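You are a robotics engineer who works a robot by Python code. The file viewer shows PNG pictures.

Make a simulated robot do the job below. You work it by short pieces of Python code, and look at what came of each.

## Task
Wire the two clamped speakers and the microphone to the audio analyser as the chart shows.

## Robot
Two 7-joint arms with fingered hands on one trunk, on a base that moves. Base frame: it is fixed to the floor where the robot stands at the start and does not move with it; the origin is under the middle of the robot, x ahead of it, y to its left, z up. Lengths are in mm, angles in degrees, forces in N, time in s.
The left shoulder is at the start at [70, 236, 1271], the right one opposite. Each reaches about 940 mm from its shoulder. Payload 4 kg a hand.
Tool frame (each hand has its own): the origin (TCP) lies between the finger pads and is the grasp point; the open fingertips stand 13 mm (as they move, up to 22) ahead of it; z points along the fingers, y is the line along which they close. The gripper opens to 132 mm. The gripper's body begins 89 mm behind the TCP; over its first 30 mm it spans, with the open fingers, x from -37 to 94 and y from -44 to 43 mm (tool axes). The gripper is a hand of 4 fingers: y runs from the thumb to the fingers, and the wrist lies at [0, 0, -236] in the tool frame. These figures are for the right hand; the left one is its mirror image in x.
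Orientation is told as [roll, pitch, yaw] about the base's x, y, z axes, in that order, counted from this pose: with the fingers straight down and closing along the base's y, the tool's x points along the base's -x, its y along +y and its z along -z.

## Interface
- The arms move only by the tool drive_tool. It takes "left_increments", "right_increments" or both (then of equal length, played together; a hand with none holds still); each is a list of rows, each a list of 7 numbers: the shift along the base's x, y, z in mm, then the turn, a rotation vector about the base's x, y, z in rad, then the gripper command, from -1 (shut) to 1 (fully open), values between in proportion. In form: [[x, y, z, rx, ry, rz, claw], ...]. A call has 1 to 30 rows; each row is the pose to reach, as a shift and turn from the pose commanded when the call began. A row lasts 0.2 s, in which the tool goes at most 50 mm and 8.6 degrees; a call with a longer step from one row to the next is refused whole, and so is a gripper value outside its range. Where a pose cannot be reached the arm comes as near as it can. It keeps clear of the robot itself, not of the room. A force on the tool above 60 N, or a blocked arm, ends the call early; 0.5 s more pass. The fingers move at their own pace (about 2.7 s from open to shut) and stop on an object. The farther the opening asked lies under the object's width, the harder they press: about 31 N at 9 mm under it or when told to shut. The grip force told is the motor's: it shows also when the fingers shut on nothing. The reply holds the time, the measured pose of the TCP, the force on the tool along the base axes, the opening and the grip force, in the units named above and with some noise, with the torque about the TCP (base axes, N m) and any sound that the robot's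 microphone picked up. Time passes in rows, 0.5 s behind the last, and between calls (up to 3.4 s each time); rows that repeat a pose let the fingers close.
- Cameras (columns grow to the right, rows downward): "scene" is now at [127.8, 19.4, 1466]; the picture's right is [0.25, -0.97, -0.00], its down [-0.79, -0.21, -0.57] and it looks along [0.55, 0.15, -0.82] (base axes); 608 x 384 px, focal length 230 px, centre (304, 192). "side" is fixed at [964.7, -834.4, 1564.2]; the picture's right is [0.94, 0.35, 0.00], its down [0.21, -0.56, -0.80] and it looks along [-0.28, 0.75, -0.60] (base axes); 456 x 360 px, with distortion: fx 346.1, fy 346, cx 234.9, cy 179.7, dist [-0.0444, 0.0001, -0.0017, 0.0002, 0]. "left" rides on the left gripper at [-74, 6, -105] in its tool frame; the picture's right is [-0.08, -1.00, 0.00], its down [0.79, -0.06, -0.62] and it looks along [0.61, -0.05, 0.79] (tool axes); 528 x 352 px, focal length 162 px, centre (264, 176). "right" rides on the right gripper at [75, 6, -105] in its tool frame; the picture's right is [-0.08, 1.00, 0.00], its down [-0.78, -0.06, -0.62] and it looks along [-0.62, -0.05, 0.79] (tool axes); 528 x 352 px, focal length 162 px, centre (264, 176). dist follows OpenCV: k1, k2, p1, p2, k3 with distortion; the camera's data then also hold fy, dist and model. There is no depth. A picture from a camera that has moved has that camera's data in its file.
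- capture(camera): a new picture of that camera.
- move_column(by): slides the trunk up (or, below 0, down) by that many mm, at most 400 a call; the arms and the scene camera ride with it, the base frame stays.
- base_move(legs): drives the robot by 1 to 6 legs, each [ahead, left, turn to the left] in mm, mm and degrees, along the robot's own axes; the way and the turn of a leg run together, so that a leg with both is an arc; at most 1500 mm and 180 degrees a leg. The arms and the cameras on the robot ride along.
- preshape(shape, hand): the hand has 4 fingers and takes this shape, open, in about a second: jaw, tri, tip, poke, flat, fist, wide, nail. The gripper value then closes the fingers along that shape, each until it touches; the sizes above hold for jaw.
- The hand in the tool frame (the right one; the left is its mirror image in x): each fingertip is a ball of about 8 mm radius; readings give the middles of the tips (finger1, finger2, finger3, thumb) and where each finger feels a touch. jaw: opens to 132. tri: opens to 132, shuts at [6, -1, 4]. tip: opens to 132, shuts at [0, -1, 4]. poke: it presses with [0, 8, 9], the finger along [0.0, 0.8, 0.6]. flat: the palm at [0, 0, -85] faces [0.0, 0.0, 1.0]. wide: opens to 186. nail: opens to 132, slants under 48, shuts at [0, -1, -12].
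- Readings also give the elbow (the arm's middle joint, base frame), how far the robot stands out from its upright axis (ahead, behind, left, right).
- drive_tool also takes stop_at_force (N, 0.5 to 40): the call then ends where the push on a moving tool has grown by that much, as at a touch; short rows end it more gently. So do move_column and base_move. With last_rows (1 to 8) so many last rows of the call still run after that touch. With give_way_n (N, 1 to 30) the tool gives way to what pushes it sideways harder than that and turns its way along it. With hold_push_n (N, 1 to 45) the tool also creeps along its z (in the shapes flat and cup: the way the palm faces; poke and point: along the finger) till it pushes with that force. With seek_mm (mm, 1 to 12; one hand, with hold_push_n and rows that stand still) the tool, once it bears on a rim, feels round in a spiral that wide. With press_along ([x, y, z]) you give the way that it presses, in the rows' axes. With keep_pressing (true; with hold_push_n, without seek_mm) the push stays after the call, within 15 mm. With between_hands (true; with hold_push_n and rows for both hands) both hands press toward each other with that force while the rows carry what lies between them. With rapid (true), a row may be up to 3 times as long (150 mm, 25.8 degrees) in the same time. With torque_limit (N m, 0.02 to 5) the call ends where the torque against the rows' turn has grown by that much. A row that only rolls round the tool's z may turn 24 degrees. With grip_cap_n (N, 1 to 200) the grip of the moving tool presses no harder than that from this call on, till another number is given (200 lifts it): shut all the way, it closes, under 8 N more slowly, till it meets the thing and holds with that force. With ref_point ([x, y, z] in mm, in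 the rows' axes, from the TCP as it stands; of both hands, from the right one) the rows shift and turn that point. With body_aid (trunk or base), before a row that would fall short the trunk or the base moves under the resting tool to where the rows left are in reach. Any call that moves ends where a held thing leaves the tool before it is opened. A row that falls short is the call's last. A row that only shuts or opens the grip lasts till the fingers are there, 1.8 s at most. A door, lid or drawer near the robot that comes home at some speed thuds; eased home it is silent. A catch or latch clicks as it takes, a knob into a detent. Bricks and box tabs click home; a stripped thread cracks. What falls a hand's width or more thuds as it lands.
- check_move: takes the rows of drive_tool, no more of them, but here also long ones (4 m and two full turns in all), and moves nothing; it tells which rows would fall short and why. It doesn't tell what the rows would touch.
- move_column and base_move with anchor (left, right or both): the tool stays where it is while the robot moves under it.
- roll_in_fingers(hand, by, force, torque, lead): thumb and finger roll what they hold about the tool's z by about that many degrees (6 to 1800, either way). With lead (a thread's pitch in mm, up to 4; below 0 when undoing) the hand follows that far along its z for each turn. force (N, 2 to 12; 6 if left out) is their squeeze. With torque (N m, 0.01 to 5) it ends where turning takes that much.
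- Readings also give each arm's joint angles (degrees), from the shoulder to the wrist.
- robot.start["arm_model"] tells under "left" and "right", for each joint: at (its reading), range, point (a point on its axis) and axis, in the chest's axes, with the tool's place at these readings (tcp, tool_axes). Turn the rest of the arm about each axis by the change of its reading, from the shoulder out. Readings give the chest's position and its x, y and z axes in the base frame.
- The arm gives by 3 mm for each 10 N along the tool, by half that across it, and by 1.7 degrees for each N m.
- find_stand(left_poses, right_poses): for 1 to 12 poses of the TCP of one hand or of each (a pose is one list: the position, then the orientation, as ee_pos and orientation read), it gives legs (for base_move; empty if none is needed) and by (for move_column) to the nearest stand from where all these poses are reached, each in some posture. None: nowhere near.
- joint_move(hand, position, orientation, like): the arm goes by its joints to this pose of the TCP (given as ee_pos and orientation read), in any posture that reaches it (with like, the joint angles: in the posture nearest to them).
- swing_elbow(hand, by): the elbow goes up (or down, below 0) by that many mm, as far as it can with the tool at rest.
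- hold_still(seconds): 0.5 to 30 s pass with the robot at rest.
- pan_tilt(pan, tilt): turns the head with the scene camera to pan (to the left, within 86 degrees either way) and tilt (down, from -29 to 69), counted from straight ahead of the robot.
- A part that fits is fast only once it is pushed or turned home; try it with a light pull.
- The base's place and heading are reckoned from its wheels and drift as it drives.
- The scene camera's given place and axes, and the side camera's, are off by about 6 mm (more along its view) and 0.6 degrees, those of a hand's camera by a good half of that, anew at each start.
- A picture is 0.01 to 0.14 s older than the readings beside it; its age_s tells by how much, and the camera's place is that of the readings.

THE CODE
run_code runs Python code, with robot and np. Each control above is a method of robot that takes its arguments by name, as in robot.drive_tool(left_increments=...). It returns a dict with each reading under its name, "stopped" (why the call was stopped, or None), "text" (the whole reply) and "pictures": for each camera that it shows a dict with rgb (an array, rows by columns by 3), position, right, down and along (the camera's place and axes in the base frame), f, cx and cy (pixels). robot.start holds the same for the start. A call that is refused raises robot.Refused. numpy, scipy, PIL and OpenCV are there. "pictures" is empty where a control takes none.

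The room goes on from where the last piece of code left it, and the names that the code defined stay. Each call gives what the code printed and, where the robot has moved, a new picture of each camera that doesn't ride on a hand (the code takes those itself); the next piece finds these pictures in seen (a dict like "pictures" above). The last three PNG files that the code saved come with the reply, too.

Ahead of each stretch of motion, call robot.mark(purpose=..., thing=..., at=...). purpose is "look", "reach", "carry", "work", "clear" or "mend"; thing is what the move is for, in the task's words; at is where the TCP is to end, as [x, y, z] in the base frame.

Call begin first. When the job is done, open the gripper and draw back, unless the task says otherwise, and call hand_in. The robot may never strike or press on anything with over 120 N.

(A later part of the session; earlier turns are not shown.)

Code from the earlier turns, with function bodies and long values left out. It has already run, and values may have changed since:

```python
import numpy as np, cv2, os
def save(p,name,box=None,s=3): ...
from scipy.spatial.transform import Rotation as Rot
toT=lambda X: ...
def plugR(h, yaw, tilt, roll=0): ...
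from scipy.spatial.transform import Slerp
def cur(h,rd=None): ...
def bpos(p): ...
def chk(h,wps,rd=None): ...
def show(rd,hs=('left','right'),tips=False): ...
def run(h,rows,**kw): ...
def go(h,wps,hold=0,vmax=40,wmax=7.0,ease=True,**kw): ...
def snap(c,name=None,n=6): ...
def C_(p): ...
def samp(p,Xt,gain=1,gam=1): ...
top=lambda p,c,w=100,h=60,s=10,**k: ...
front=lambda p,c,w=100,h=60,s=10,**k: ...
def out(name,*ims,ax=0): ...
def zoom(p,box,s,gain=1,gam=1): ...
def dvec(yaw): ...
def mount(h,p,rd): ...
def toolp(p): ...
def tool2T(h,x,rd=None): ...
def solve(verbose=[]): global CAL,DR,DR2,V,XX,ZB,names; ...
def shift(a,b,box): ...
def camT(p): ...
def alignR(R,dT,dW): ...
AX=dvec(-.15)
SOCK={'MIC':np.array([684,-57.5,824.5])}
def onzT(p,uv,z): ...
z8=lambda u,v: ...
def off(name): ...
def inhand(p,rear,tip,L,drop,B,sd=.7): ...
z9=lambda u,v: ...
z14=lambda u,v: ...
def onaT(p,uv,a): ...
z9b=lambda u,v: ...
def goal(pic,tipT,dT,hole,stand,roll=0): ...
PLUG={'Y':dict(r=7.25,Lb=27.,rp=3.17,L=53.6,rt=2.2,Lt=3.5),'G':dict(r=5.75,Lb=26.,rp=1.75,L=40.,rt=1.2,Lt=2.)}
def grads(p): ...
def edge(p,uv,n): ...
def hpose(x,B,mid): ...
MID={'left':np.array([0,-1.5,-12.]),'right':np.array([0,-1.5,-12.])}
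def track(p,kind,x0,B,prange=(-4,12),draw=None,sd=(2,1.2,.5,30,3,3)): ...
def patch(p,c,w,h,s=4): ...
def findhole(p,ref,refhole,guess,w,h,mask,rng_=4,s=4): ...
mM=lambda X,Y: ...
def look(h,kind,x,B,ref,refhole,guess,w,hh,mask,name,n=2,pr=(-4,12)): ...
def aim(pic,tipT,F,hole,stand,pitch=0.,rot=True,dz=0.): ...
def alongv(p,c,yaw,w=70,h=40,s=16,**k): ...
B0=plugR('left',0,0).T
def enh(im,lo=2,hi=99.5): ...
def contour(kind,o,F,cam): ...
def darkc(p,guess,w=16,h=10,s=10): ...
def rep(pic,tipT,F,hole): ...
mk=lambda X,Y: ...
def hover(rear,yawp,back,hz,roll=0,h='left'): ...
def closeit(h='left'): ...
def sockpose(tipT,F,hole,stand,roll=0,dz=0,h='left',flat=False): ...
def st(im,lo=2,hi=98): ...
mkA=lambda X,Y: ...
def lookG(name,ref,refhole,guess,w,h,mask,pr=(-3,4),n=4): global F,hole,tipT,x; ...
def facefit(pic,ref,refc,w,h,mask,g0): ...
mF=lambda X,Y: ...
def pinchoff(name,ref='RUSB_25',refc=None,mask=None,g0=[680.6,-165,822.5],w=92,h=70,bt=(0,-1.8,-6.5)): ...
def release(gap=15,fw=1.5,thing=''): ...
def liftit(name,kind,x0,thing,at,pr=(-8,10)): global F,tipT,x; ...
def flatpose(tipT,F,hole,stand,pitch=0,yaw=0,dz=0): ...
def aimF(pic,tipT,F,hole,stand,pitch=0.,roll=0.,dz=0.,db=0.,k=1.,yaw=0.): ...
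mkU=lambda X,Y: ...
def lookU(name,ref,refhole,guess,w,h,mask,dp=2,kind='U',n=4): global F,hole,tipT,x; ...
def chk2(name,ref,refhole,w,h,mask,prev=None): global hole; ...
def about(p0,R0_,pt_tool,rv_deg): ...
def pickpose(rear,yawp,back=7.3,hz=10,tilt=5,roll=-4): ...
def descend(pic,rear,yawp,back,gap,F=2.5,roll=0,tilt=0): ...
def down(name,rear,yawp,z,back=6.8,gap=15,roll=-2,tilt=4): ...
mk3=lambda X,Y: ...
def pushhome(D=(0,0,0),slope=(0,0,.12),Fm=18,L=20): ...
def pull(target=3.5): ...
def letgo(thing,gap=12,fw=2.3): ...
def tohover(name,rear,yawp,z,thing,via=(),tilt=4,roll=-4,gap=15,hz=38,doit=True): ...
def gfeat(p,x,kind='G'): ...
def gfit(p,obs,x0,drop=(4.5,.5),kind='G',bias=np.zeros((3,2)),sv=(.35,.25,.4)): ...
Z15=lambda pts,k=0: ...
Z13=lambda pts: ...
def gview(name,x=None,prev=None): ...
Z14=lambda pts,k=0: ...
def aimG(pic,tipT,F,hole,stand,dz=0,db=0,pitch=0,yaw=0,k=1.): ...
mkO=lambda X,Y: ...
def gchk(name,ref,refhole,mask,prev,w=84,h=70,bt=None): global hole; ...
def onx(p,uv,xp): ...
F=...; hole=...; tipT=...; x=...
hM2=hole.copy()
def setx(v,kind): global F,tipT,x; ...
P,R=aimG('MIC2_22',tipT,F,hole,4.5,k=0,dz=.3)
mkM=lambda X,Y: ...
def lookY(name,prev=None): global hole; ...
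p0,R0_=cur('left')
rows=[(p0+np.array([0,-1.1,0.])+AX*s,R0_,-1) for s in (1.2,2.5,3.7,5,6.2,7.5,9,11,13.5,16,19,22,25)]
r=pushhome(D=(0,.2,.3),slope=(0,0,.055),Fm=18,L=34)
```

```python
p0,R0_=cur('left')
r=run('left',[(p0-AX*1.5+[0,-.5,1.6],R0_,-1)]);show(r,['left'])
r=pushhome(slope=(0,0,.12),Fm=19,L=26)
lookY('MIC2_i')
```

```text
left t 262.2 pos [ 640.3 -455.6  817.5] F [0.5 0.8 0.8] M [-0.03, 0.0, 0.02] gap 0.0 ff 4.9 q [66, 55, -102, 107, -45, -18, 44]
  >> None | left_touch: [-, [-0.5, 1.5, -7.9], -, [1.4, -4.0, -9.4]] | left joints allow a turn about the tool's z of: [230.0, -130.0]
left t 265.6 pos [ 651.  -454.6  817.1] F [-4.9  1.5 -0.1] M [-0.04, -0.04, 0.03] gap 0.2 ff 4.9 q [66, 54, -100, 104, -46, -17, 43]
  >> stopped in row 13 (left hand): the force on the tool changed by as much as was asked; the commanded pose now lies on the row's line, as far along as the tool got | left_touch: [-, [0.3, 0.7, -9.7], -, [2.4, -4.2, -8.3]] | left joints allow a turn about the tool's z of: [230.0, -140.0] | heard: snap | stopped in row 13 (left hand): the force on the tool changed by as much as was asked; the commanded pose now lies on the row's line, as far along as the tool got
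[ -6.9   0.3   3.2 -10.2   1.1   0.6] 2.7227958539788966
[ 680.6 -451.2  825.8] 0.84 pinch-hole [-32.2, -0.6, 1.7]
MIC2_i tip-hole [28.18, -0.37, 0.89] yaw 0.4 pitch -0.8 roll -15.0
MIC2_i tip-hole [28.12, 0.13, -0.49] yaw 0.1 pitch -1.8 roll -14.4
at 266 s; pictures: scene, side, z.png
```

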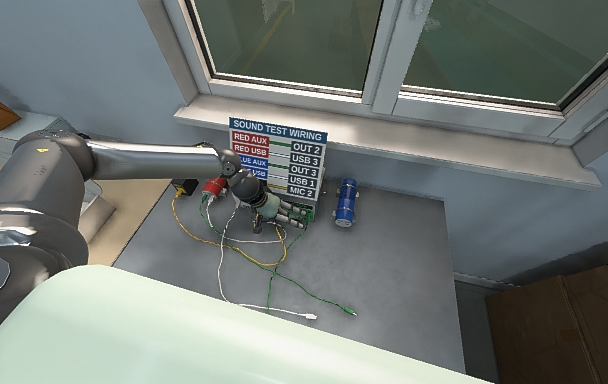

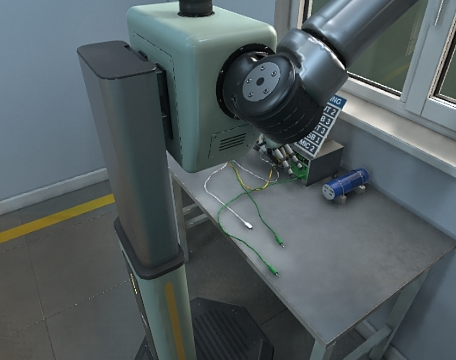

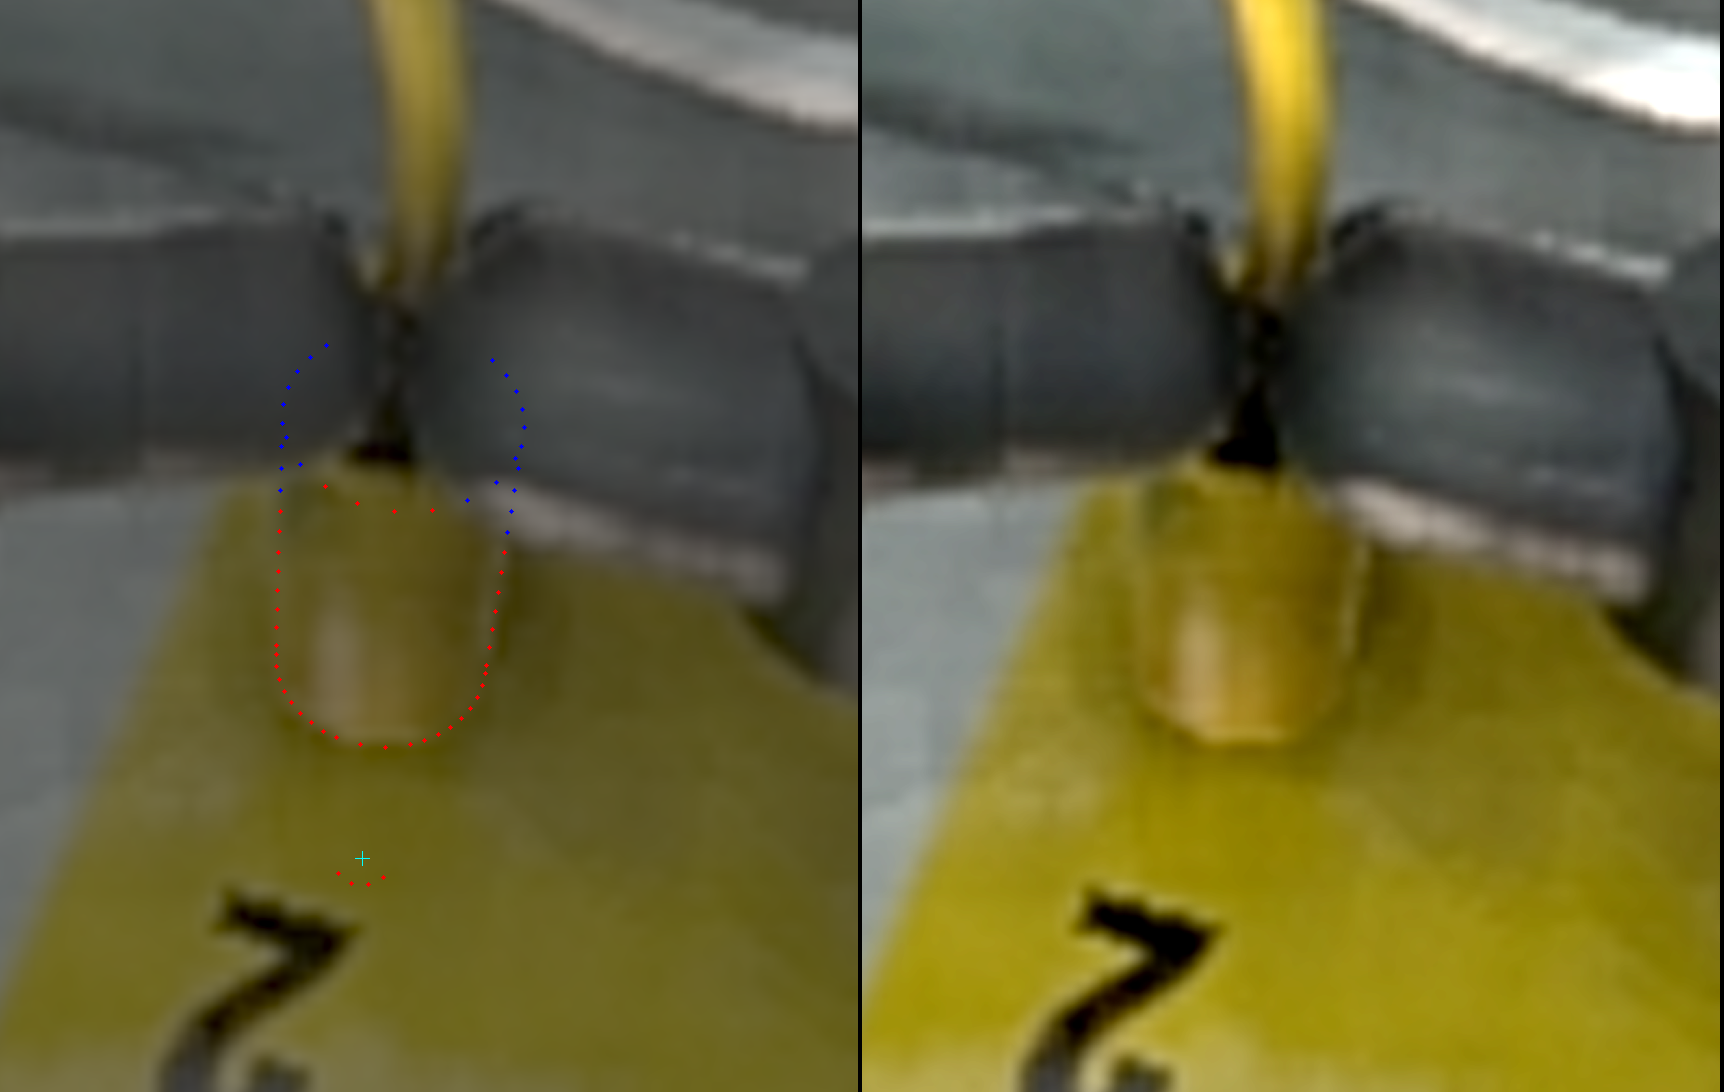

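```python
r=pull(2.5)
lookY('MIC2_p')
s=snap('scene','sc10',4);d=snap('side','sd10',4)
out('t.png',top(C_(s),[420,-690,784],320,240,3,grid=20),top(C_(d),[420,-690,784],320,240,3,grid=20),ax=1)
```

```text
left t 266.5 pos [ 650.6 -454.8  818.8] F [ 3.4  1.7 -1. ] M [-0.01, 0.02, -0.03] gap 0.0 ff 6.6 q [66, 54, -100, 105, -46, -17, 43]
  >> None | left_touch: [-, [2.2, 1.0, -7.2], -, [1.4, -5.0, -8.1]] | left joints allow a turn about the tool's z of: [230.0, -140.0]
[ -7.1   1.1   3.1 -12.2  -0.1   0.4] 3.2055119419417917
[ 680.6 -451.1  824.6] 0.84 pinch-hole [-34.5, -0.5, 3.9]
MIC2_p tip-hole [25.89, -0.25, 3.37] yaw 0.4 pitch -0.5 roll -15.0
MIC2_p tip-hole [25.91, -0.73, 0.08] yaw -1.5 pitch -3.2 roll -14.5
at 266 s; pictures: scene, side, z.png, t.png
```

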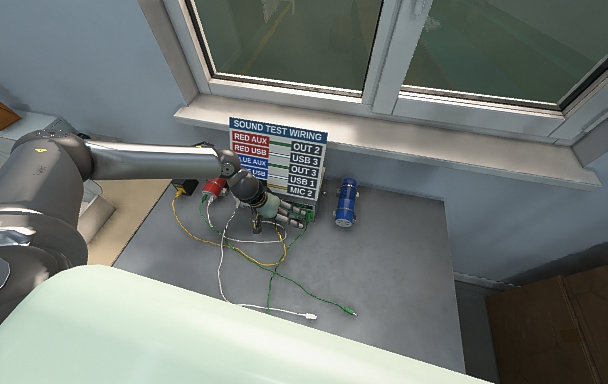

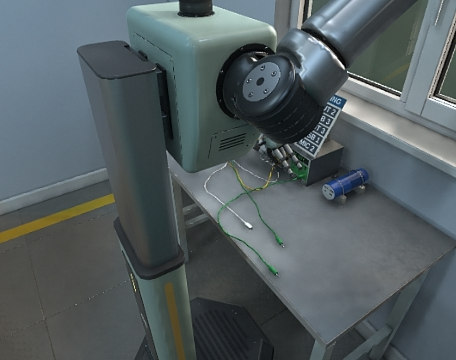

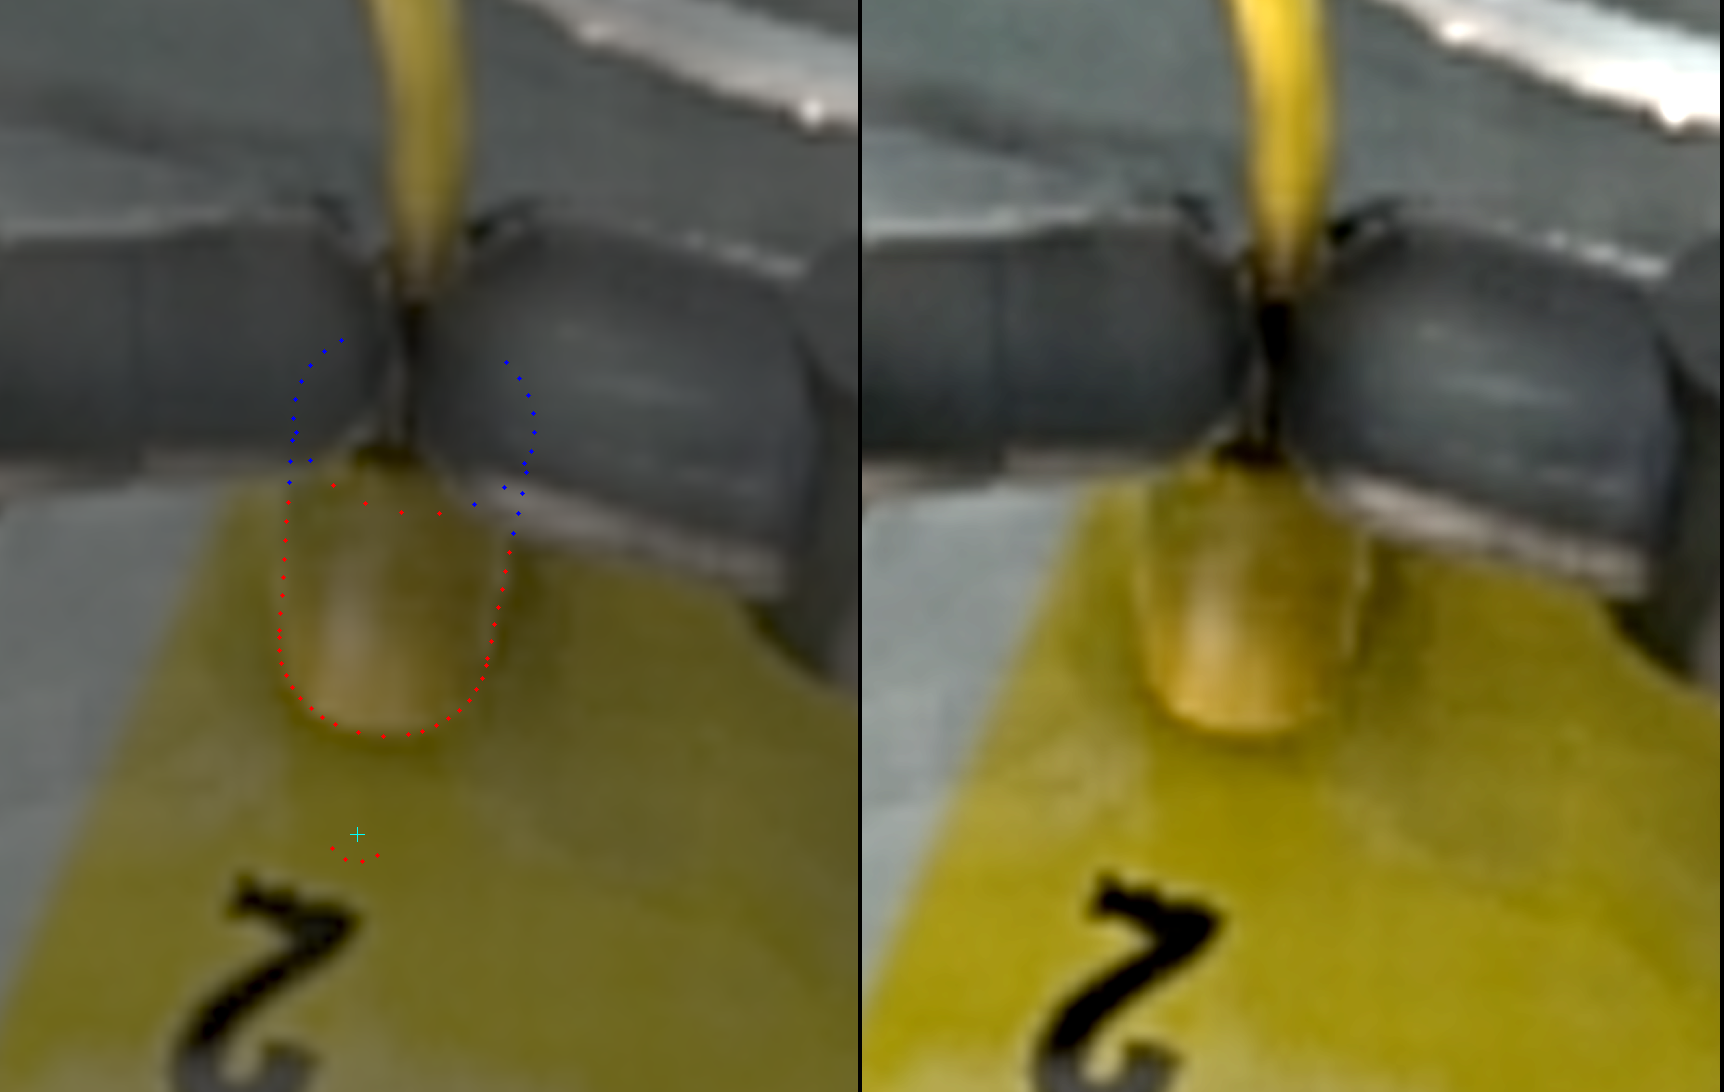

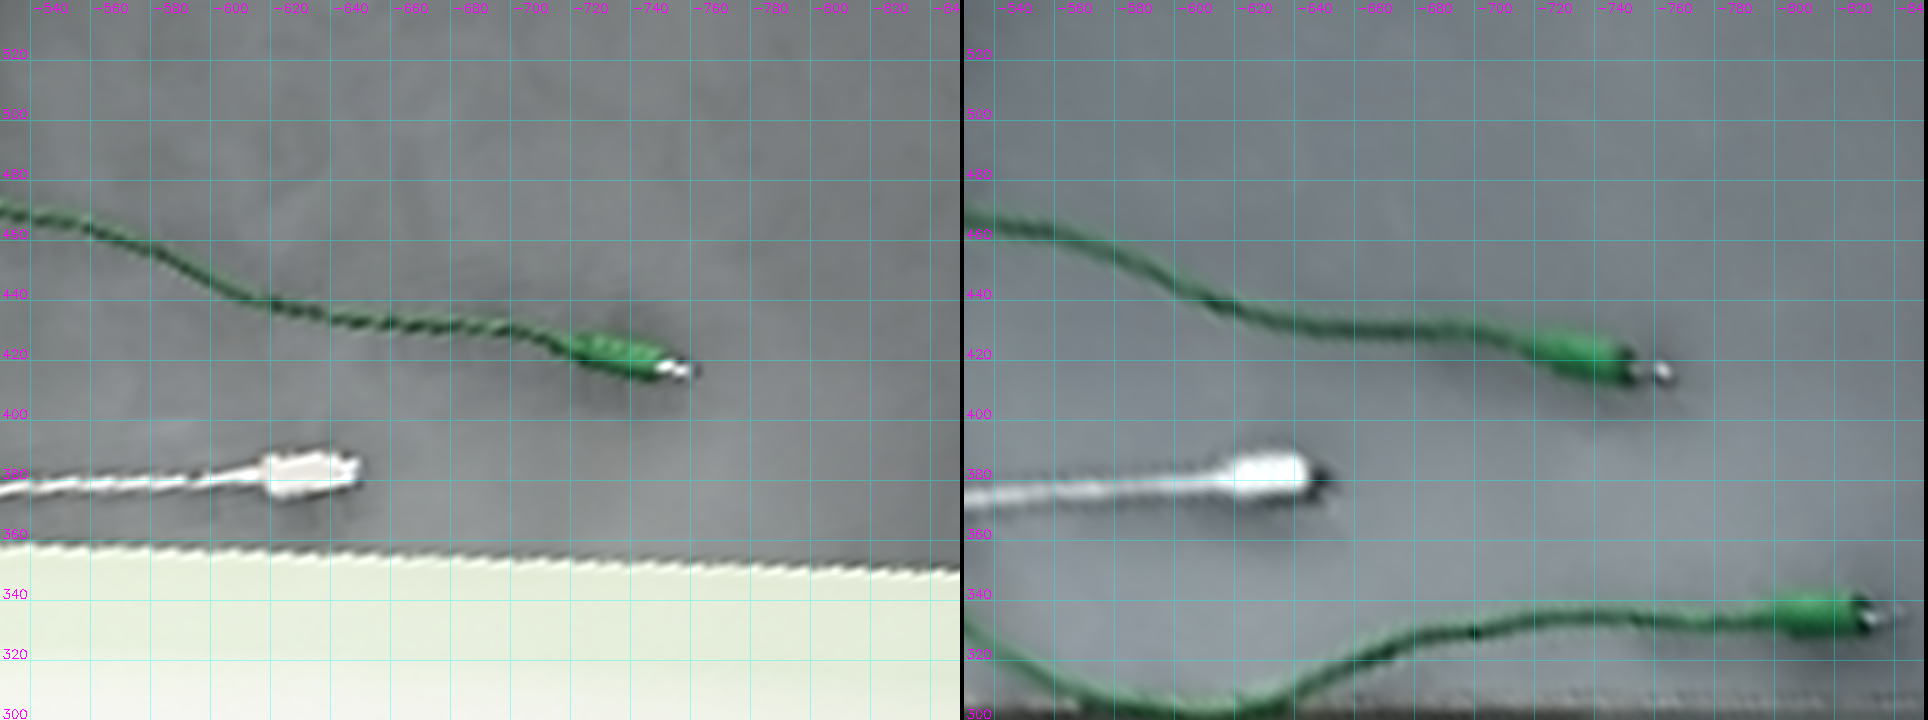

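```python
if letgo('yellow plug in MIC 2',gap=14,fw=1.2):
    tohover('G2b',[423.5,-724],-103,786.2,'first green cable, right plug',via=[([490,-590,880],.55)],tilt=6,roll=-4,gap=14,hz=40)
```

```text
left t 267.4 pos [ 650.2 -455.3  819.4] F [-0.9 -0.3  0. ] M [-0.0, -0.03, 0.01] gap 12.4 ff 0.0 q [66, 54, -100, 105, -46, -17, 43]
  tips [[-22.9, 98.8, -9.1], [0.2, 15.2, -10.7], [23.1, 97.8, -7.7], [0.5, -17.2, -11.4]]
  >> None | left joints allow a turn about the tool's z of: [230.0, -140.0]
every row is in reach
left t 271.7 pos [ 424.1 -717.7  805.5] F [ 0.   0.1 -0.3] M [-0.03, 0.01, 0.0] gap 14.1 ff 0.0 q [66, 3, -112, 106, -67, -25, -1]
  tips [[-22.9, 98.8, -9.1], [0.2, 15.2, -10.7], [23.6, 96.3, -8.6], [0.5, -17.2, -11.4]]
  >> None | left joints allow a turn about the tool's z of: [190.0, -180.0]
elbow [ 562.5 -433.5 1191.7]
at 272 s; pictures: scene, side, z.png, l.png
```

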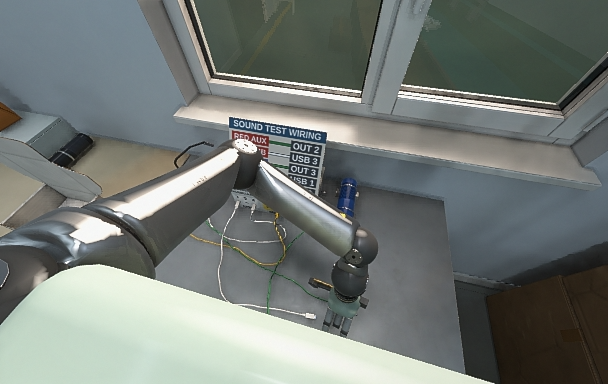

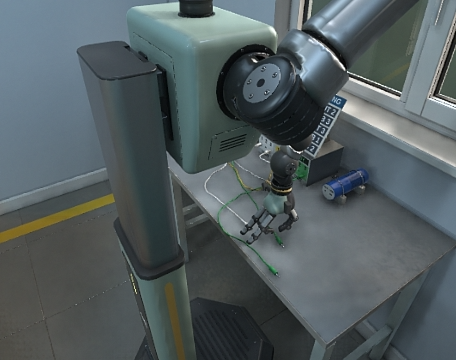

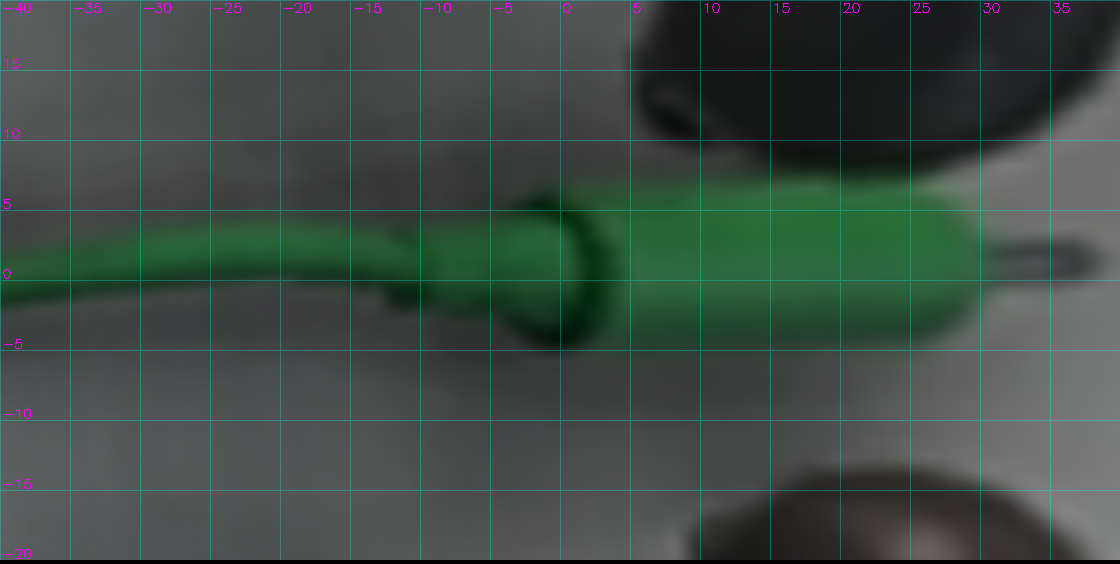

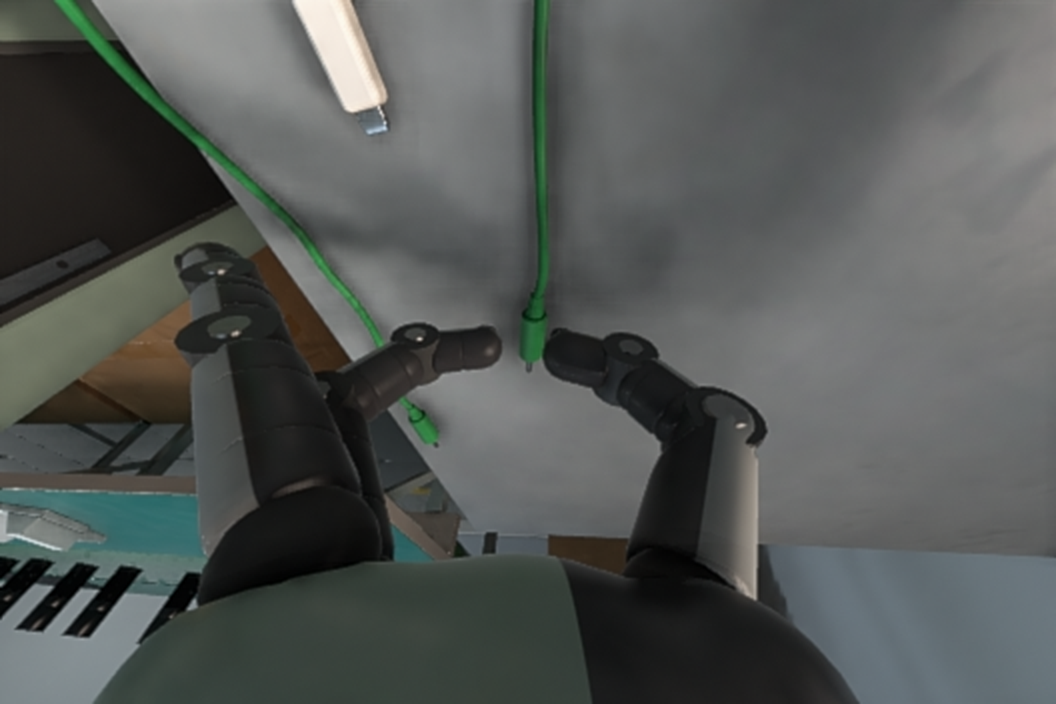

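```python
down('G2b',[424.4,-723.3],-101.4,786.2,back=6.8,gap=14,roll=-4,tilt=6)
```

```text
left t 274.3 pos [ 424.8 -719.8  779.4] F [ 0.7  0.1 -0.2] M [-0.03, -0.01, 0.01] gap 14.9 ff 0.2 q [64, 2, -115, 102, -63, -26, -3]
  tips [[-22.9, 103.0, -12.3], [0.2, 15.2, -10.7], [23.6, 96.3, -8.6], [0.5, -17.2, -11.4]]
  >> stopped in row 5 (left hand): the force on the tool changed by as much as was asked; the commanded pose now lies on the row's line, as far along as the tool got | left joints allow a turn about the tool's z of: [190.0, -180.0] | stopped in row 5 (left hand): the force on the tool changed by as much as was asked; the commanded pose now lies on the row's line, as far along as the tool got
pinch along -7.9 side 0.4 height 10.9
at 274 s; pictures: scene, side, z.png
```

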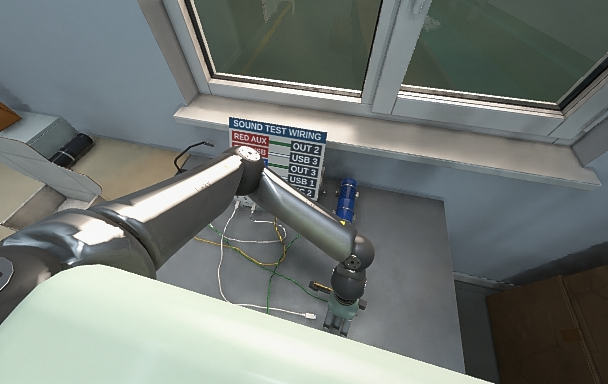

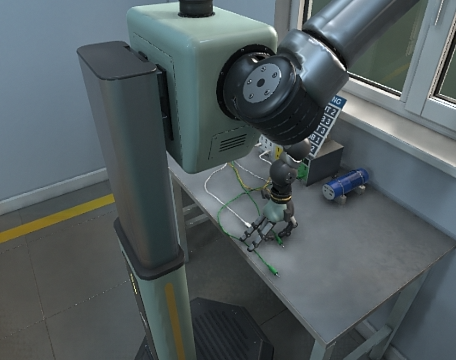

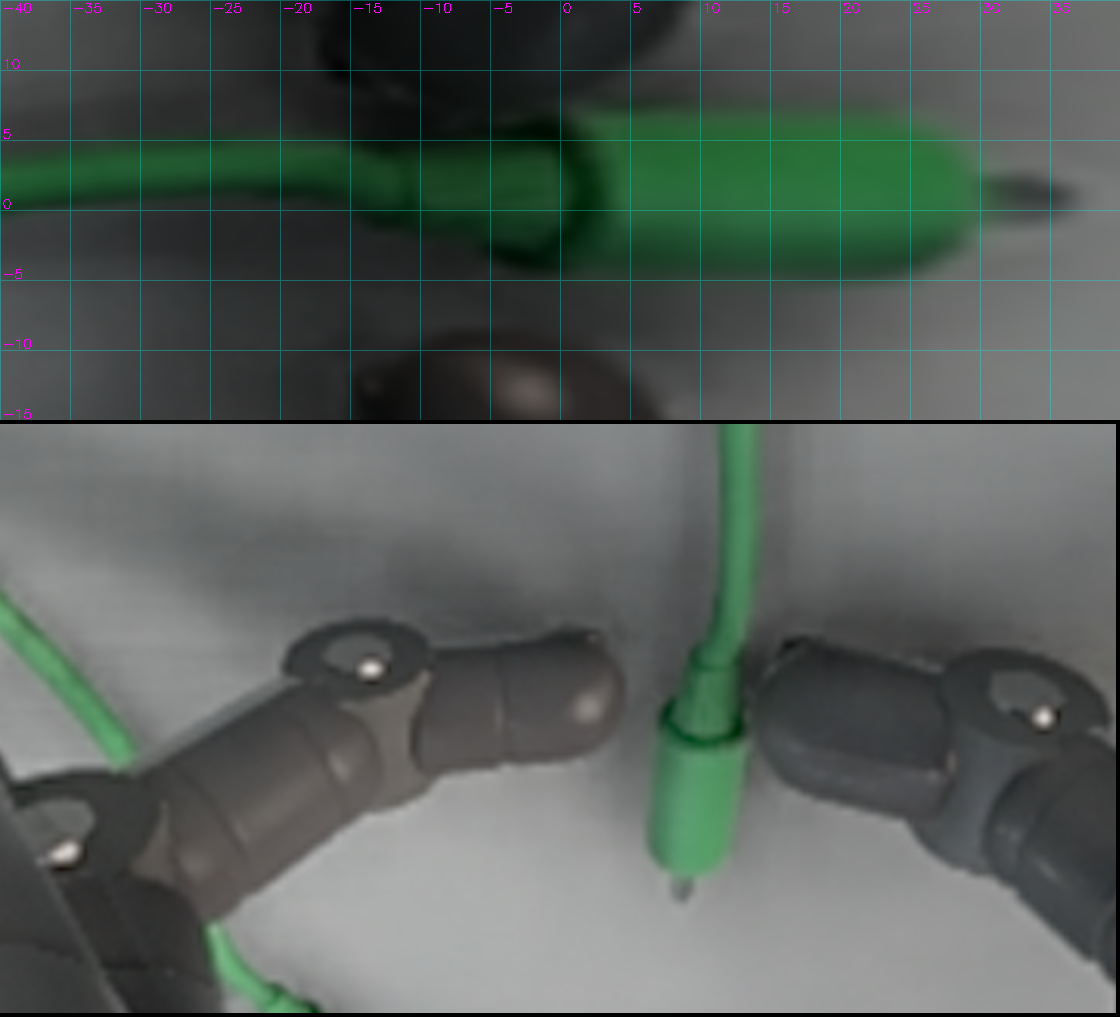

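```python
r=closeit()
p=snap('left','G2b_c',3)
if r['left_finger_force']>3:
    liftit('G2b_l','G',[-6,0,5,-3,0,0],'green plug to analyser OUT 2',[610,-528,818])
gview('G2b_l',x,'G2b_c')
```

```text
left t 276.7 pos [ 422.6 -717.7  777.6] F [-2.6  1.   6. ] M [0.11, 0.43, 0.01] gap 2.4 ff 7.0 q [64, 2, -115, 102, -63, -26, -3]
  tips [[-23.2, 96.6, -7.1], [-0.2, 7.1, -12.1], [24.3, 85.1, 0.0], [0.2, -10.7, -13.4]]
  >> None | left_mean force: [-1.42, -1.18, 4.22] | left_touch: [-, [-0.3, 2.1, -9.6], [21.9, 84.0, 6.9], [1.8, -5.0, -9.1]] | right_mean force: [-0.12, -0.15, -0.08] | left joints allow a turn about the tool's z of: [190.0, -180.0]
left t 277.7 pos [ 422.5 -718.3  777.7] F [-4.1  1.5  6.5] M [0.2, 0.57, 0.01] gap 0.4 ff 14.9 q [64, 2, -114, 102, -64, -25, -4]
  tips [[-23.1, 94.9, -6.4], [-0.2, 6.9, -10.5], [23.1, 81.8, 2.1], [-0.2, -9.5, -13.2]]
  >> None | left_mean force: [-3.62, -2.33, 6.05] | left_touch: [-, [2.3, 1.9, -7.9], [22.3, 81.6, 8.2], [2.3, -3.8, -9.4]] | right_mean force: [-0.21, -0.24, -0.09] | left joints allow a turn about the tool's z of: [190.0, -180.0]
left t 279.4 pos [ 425.7 -717.1  821.5] F [ 0.1  0.1 -0.7] M [0.01, -0.02, 0.01] gap 0.3 ff 9.5 q [68, 3, -111, 108, -69, -24, 3]
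  tips [[-22.5, 83.3, 1.8], [-0.7, 7.1, -10.2], [22.9, 76.6, 4.4], [0.2, -9.8, -11.6]]
  >> None | left_touch: [-, [2.1, 1.8, -7.3], -, [1.6, -3.8, -7.9]] | left joints allow a turn about the tool's z of: [190.0, -170.0]
[-5.9 -0.3  5.1 -2.3 -1.3  0.1] 6.162043121133956 [45.9 -0.1 -5.1]
at 279 s; pictures: scene, side, z.png
```

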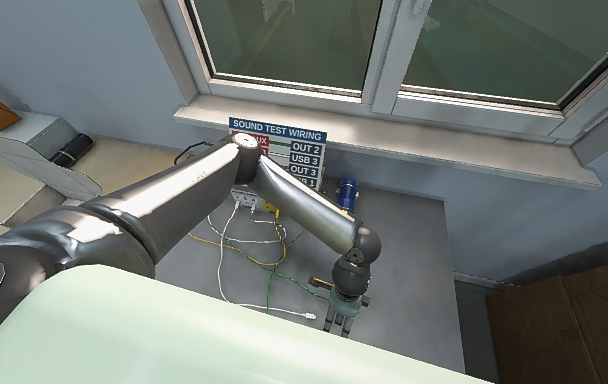

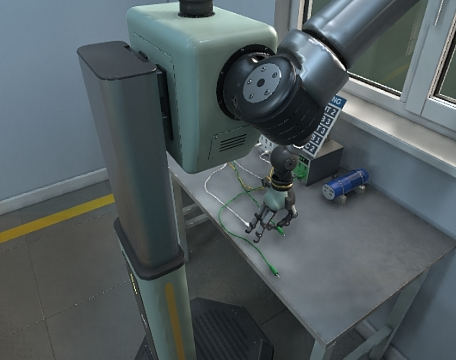

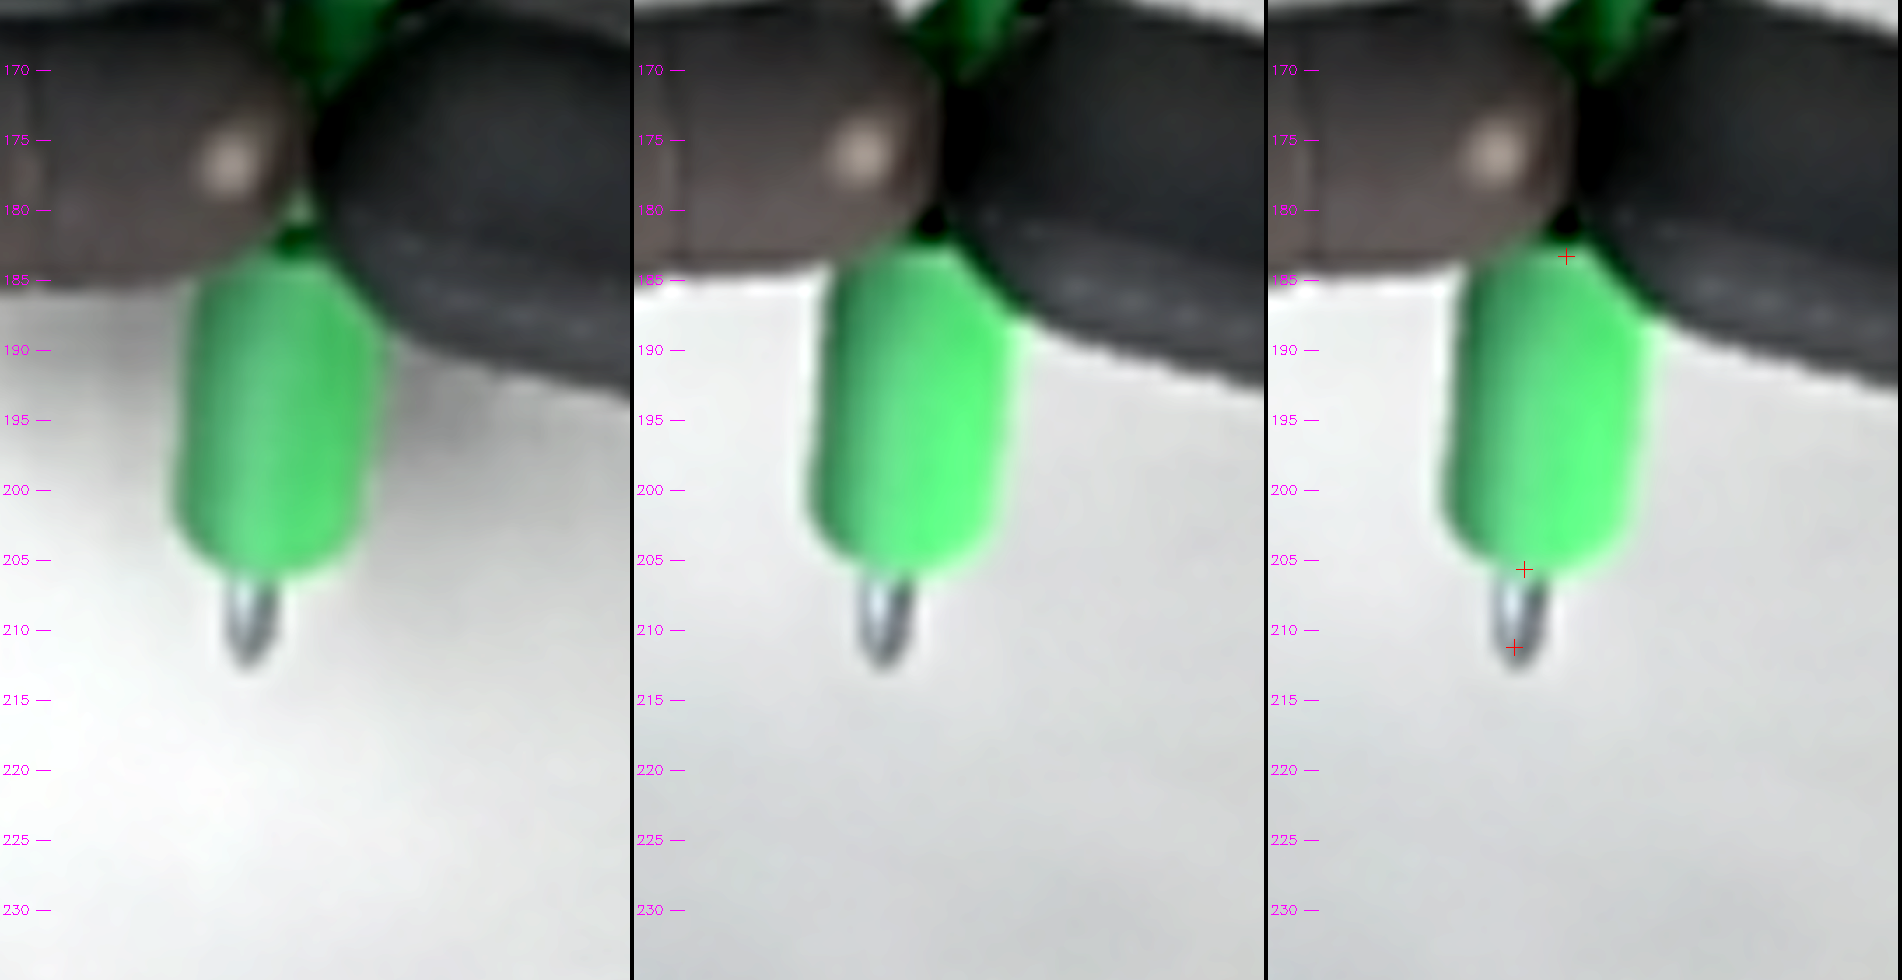

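```python
x,tipT,F=gfit('G2b_l',Z14([(932,244),(899,578),(884,670)],1),x,drop=(5.,.5));print(tipT)
p0,R0_=cur('left')
R_=alignR(plugR('left',0,0,-18),F[:,0],dvec(-.5));Ps=SOCK['OUT2']-AX*24+[0,0,3]-R_@tipT;Rs_=R_
Rm=Slerp([0,1],Rot.from_matrix([R0_,Rs_]))([.35,.9,1]).as_matrix()
wps=[(np.array([450,-665,868.]),Rm[0],-1),(np.array([510,-565,872.]),Rm[1],-1),(Ps+[-42,-4,26],Rm[2],-1),(Ps,Rs_,-1)]
print(Ps,Rs_.round(2).tolist());t=chk('left',[(w[0],w[1]) for w in wps]+[(Ps+AX*38,Rs_)]);print(t)
if t.startswith('every'):
    robot.mark(purpose='carry',thing='green plug to analyser OUT 2',at=bpos(Ps))
    r=go('left',wps,vmax=28,wmax=6,hold=1);show(r,['left'],True);print(toT(np.array(r['left_elbow'])))
    p=snap('left','OUT2_22',4)
    gview('OUT2_22',x,'G2b_l');save(p,'l.png',s=2)
    hole,ang,sz=darkc(p,SOCK['OUT2']+[0,0,1],10,10);print(hole,sz)
```

```text
gfit [-5.0, -0.6, 5.0, 0.7, -0.5, 0.0] res [0.2, -0.7, 0.5, -0.1, 0.3, -0.3, 0.0]
[45.  -0.5 -7.6]
[ 611.5 -530.3  820.8] [[1.0, 0.0, -0.02], [-0.0, -0.95, -0.31], [-0.02, 0.31, -0.95]]
every row is in reach
left fingertips at the last pose, as now bent (base frame): [[865.0, 129.0, 846.0], [819.0, 193.0, 833.0], [889.0, 169.0, 841.0], [805.0, 203.0, 830.0]]
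left t 284.0 pos [ 610.5 -529.7  820.9] F [ 0.3 -0.7  0. ] M [-0.01, 0.01, 0.0] gap 0.3 ff 9.8 q [63, 45, -96, 104, -55, -12, 52]
  tips [[-22.5, 83.3, 1.8], [-0.7, 7.1, -10.2], [22.9, 76.6, 4.4], [0.2, -9.8, -11.6]]
  >> None | left_touch: [-, [2.2, 2.0, -6.8], -, [1.0, -4.0, -7.4]] | left joints allow a turn about the tool's z of: [240.0, -130.0]
[ 490.2 -197.4 1219.8]
[ 680.6 -529.2  824.1] (3.3, 3.2)
at 284 s; pictures: scene, side, z.png, l.png
```

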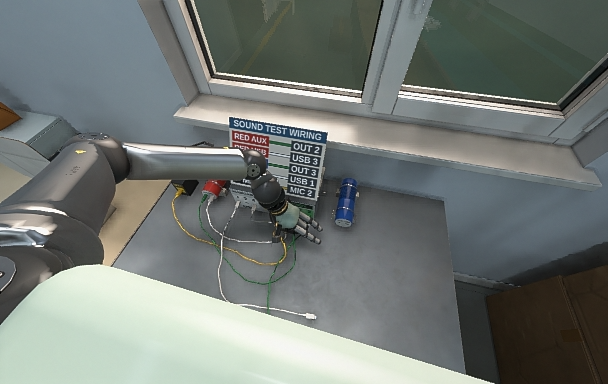

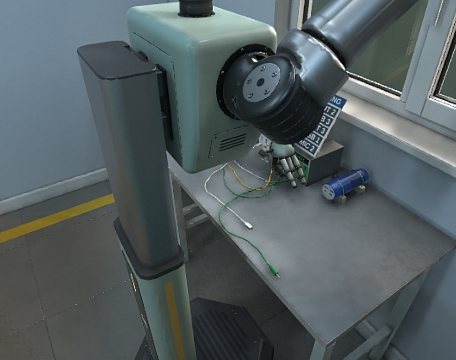

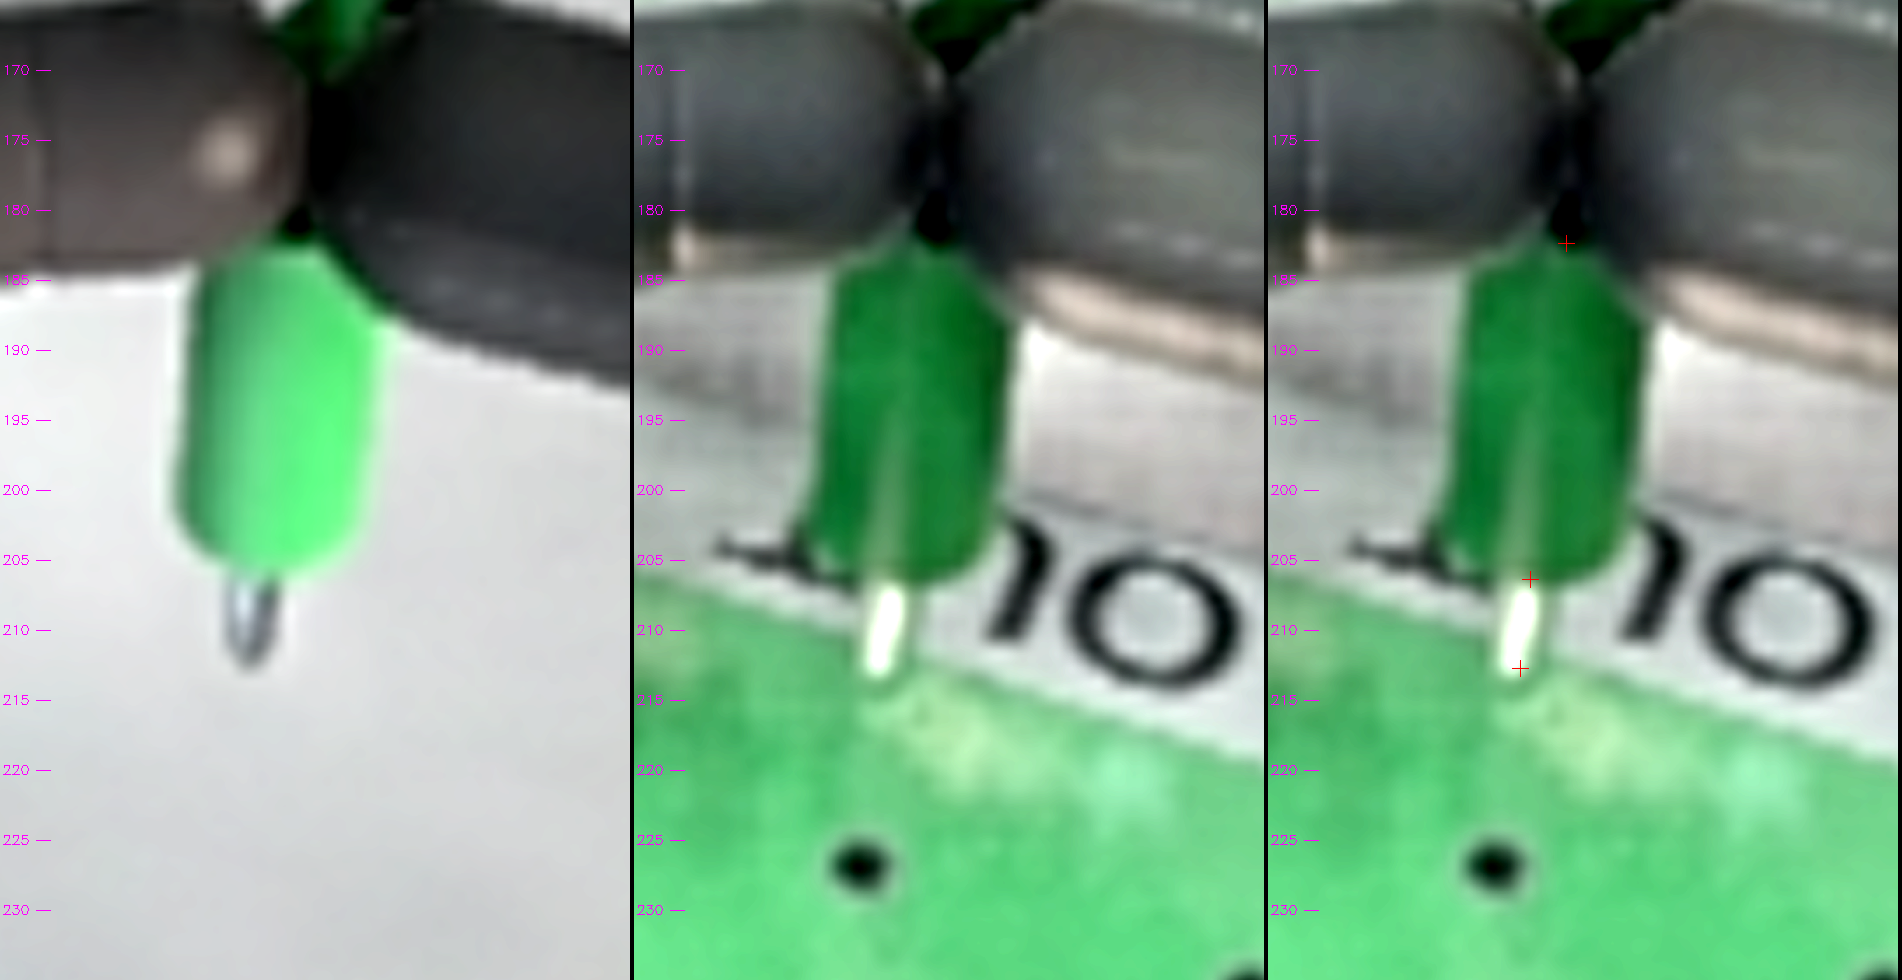

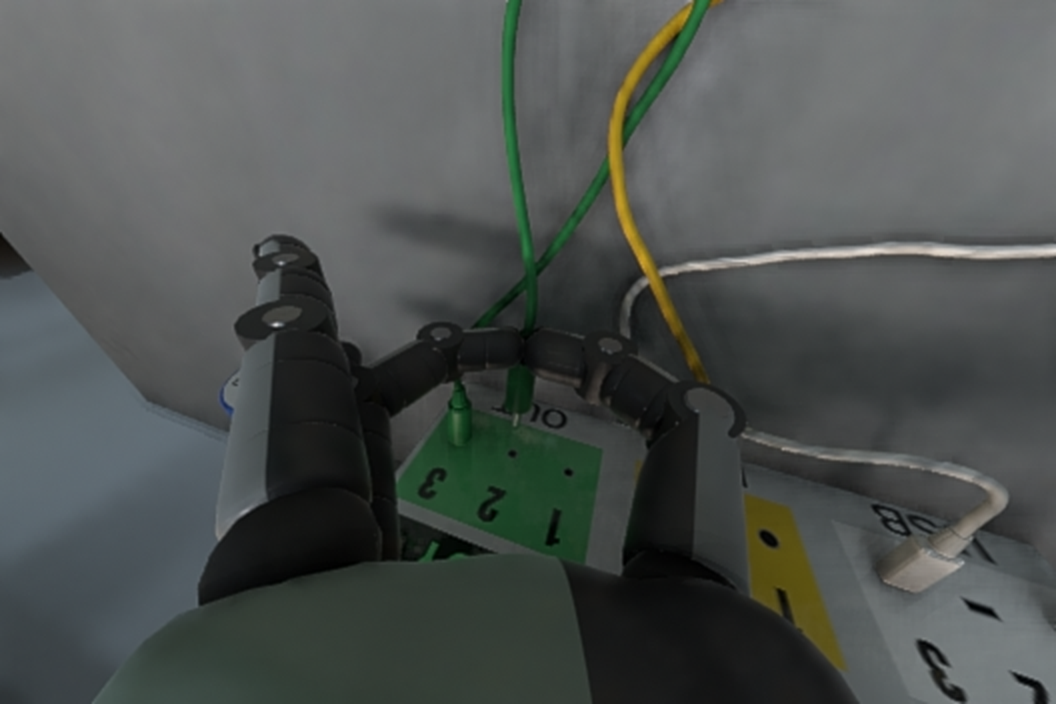

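```python
x,tipT,F=gfit('OUT2_22',Z14([(935,245),(899,584),(882,681)],1),x,drop=(5.1,.5));print(tipT)
hO2=hole.copy();rep('OUT2_22',tipT,F,hole)
P,R=aimG('OUT2_22',tipT,F,hole,5,pitch=1.8,yaw=-.8,dz=.5)
r=go('left',[(P,R,-1)],vmax=8,wmax=3,hold=1);show(r,['left'])
mkO2=lambda X,Y:((Y>4)|((X<-9)&(Y>-8)))&(X>-40)&(X<40)&~((X>20)&(Y<12))
gchk('OUT2_4','OUT2_22',hO2,mkO2,'OUT2_22');print(darkc('OUT2_4',hole,6,6))
```

```text
gfit [-5.2, -0.4, 5.1, 1.8, -0.9, 0.0] res [0.2, -0.8, 0.6, -0.2, 0.4, -0.4, 0.1]
[45.1 -0.4 -8.3]
OUT2_22 tip-hole [-27.08, 1.61, 4.08] yaw -0.5 pitch 0.8 roll -18.1
shift [22.19, -1.4, -4.37] turn [-0.0, -1.0, -0.3] tool pitch -0.2 yaw -0.6
left t 285.2 pos [ 632.5 -530.1  817. ] F [0.4 0.  0.3] M [0.01, 0.03, 0.04] gap 0.3 ff 10.3 q [64, 43, -95, 100, -55, -11, 50]
  >> None | left_touch: [-, [2.2, 2.2, -5.2], -, [1.7, -4.3, -6.8]] | left joints allow a turn about the tool's z of: [240.0, -130.0]
[ 680.6 -529.2  825.4] 0.89 pinch-hole [-49.7, 0.8, -0.4]
OUT2_4 tip-hole [-4.54, 0.31, 0.9] yaw -0.5 pitch 1.6 roll -17.8
(array([ 680.6, -528.9,  825.9]), 20.3, (3.6, 3.3))
at 285 s; pictures: scene, side, z.png
```

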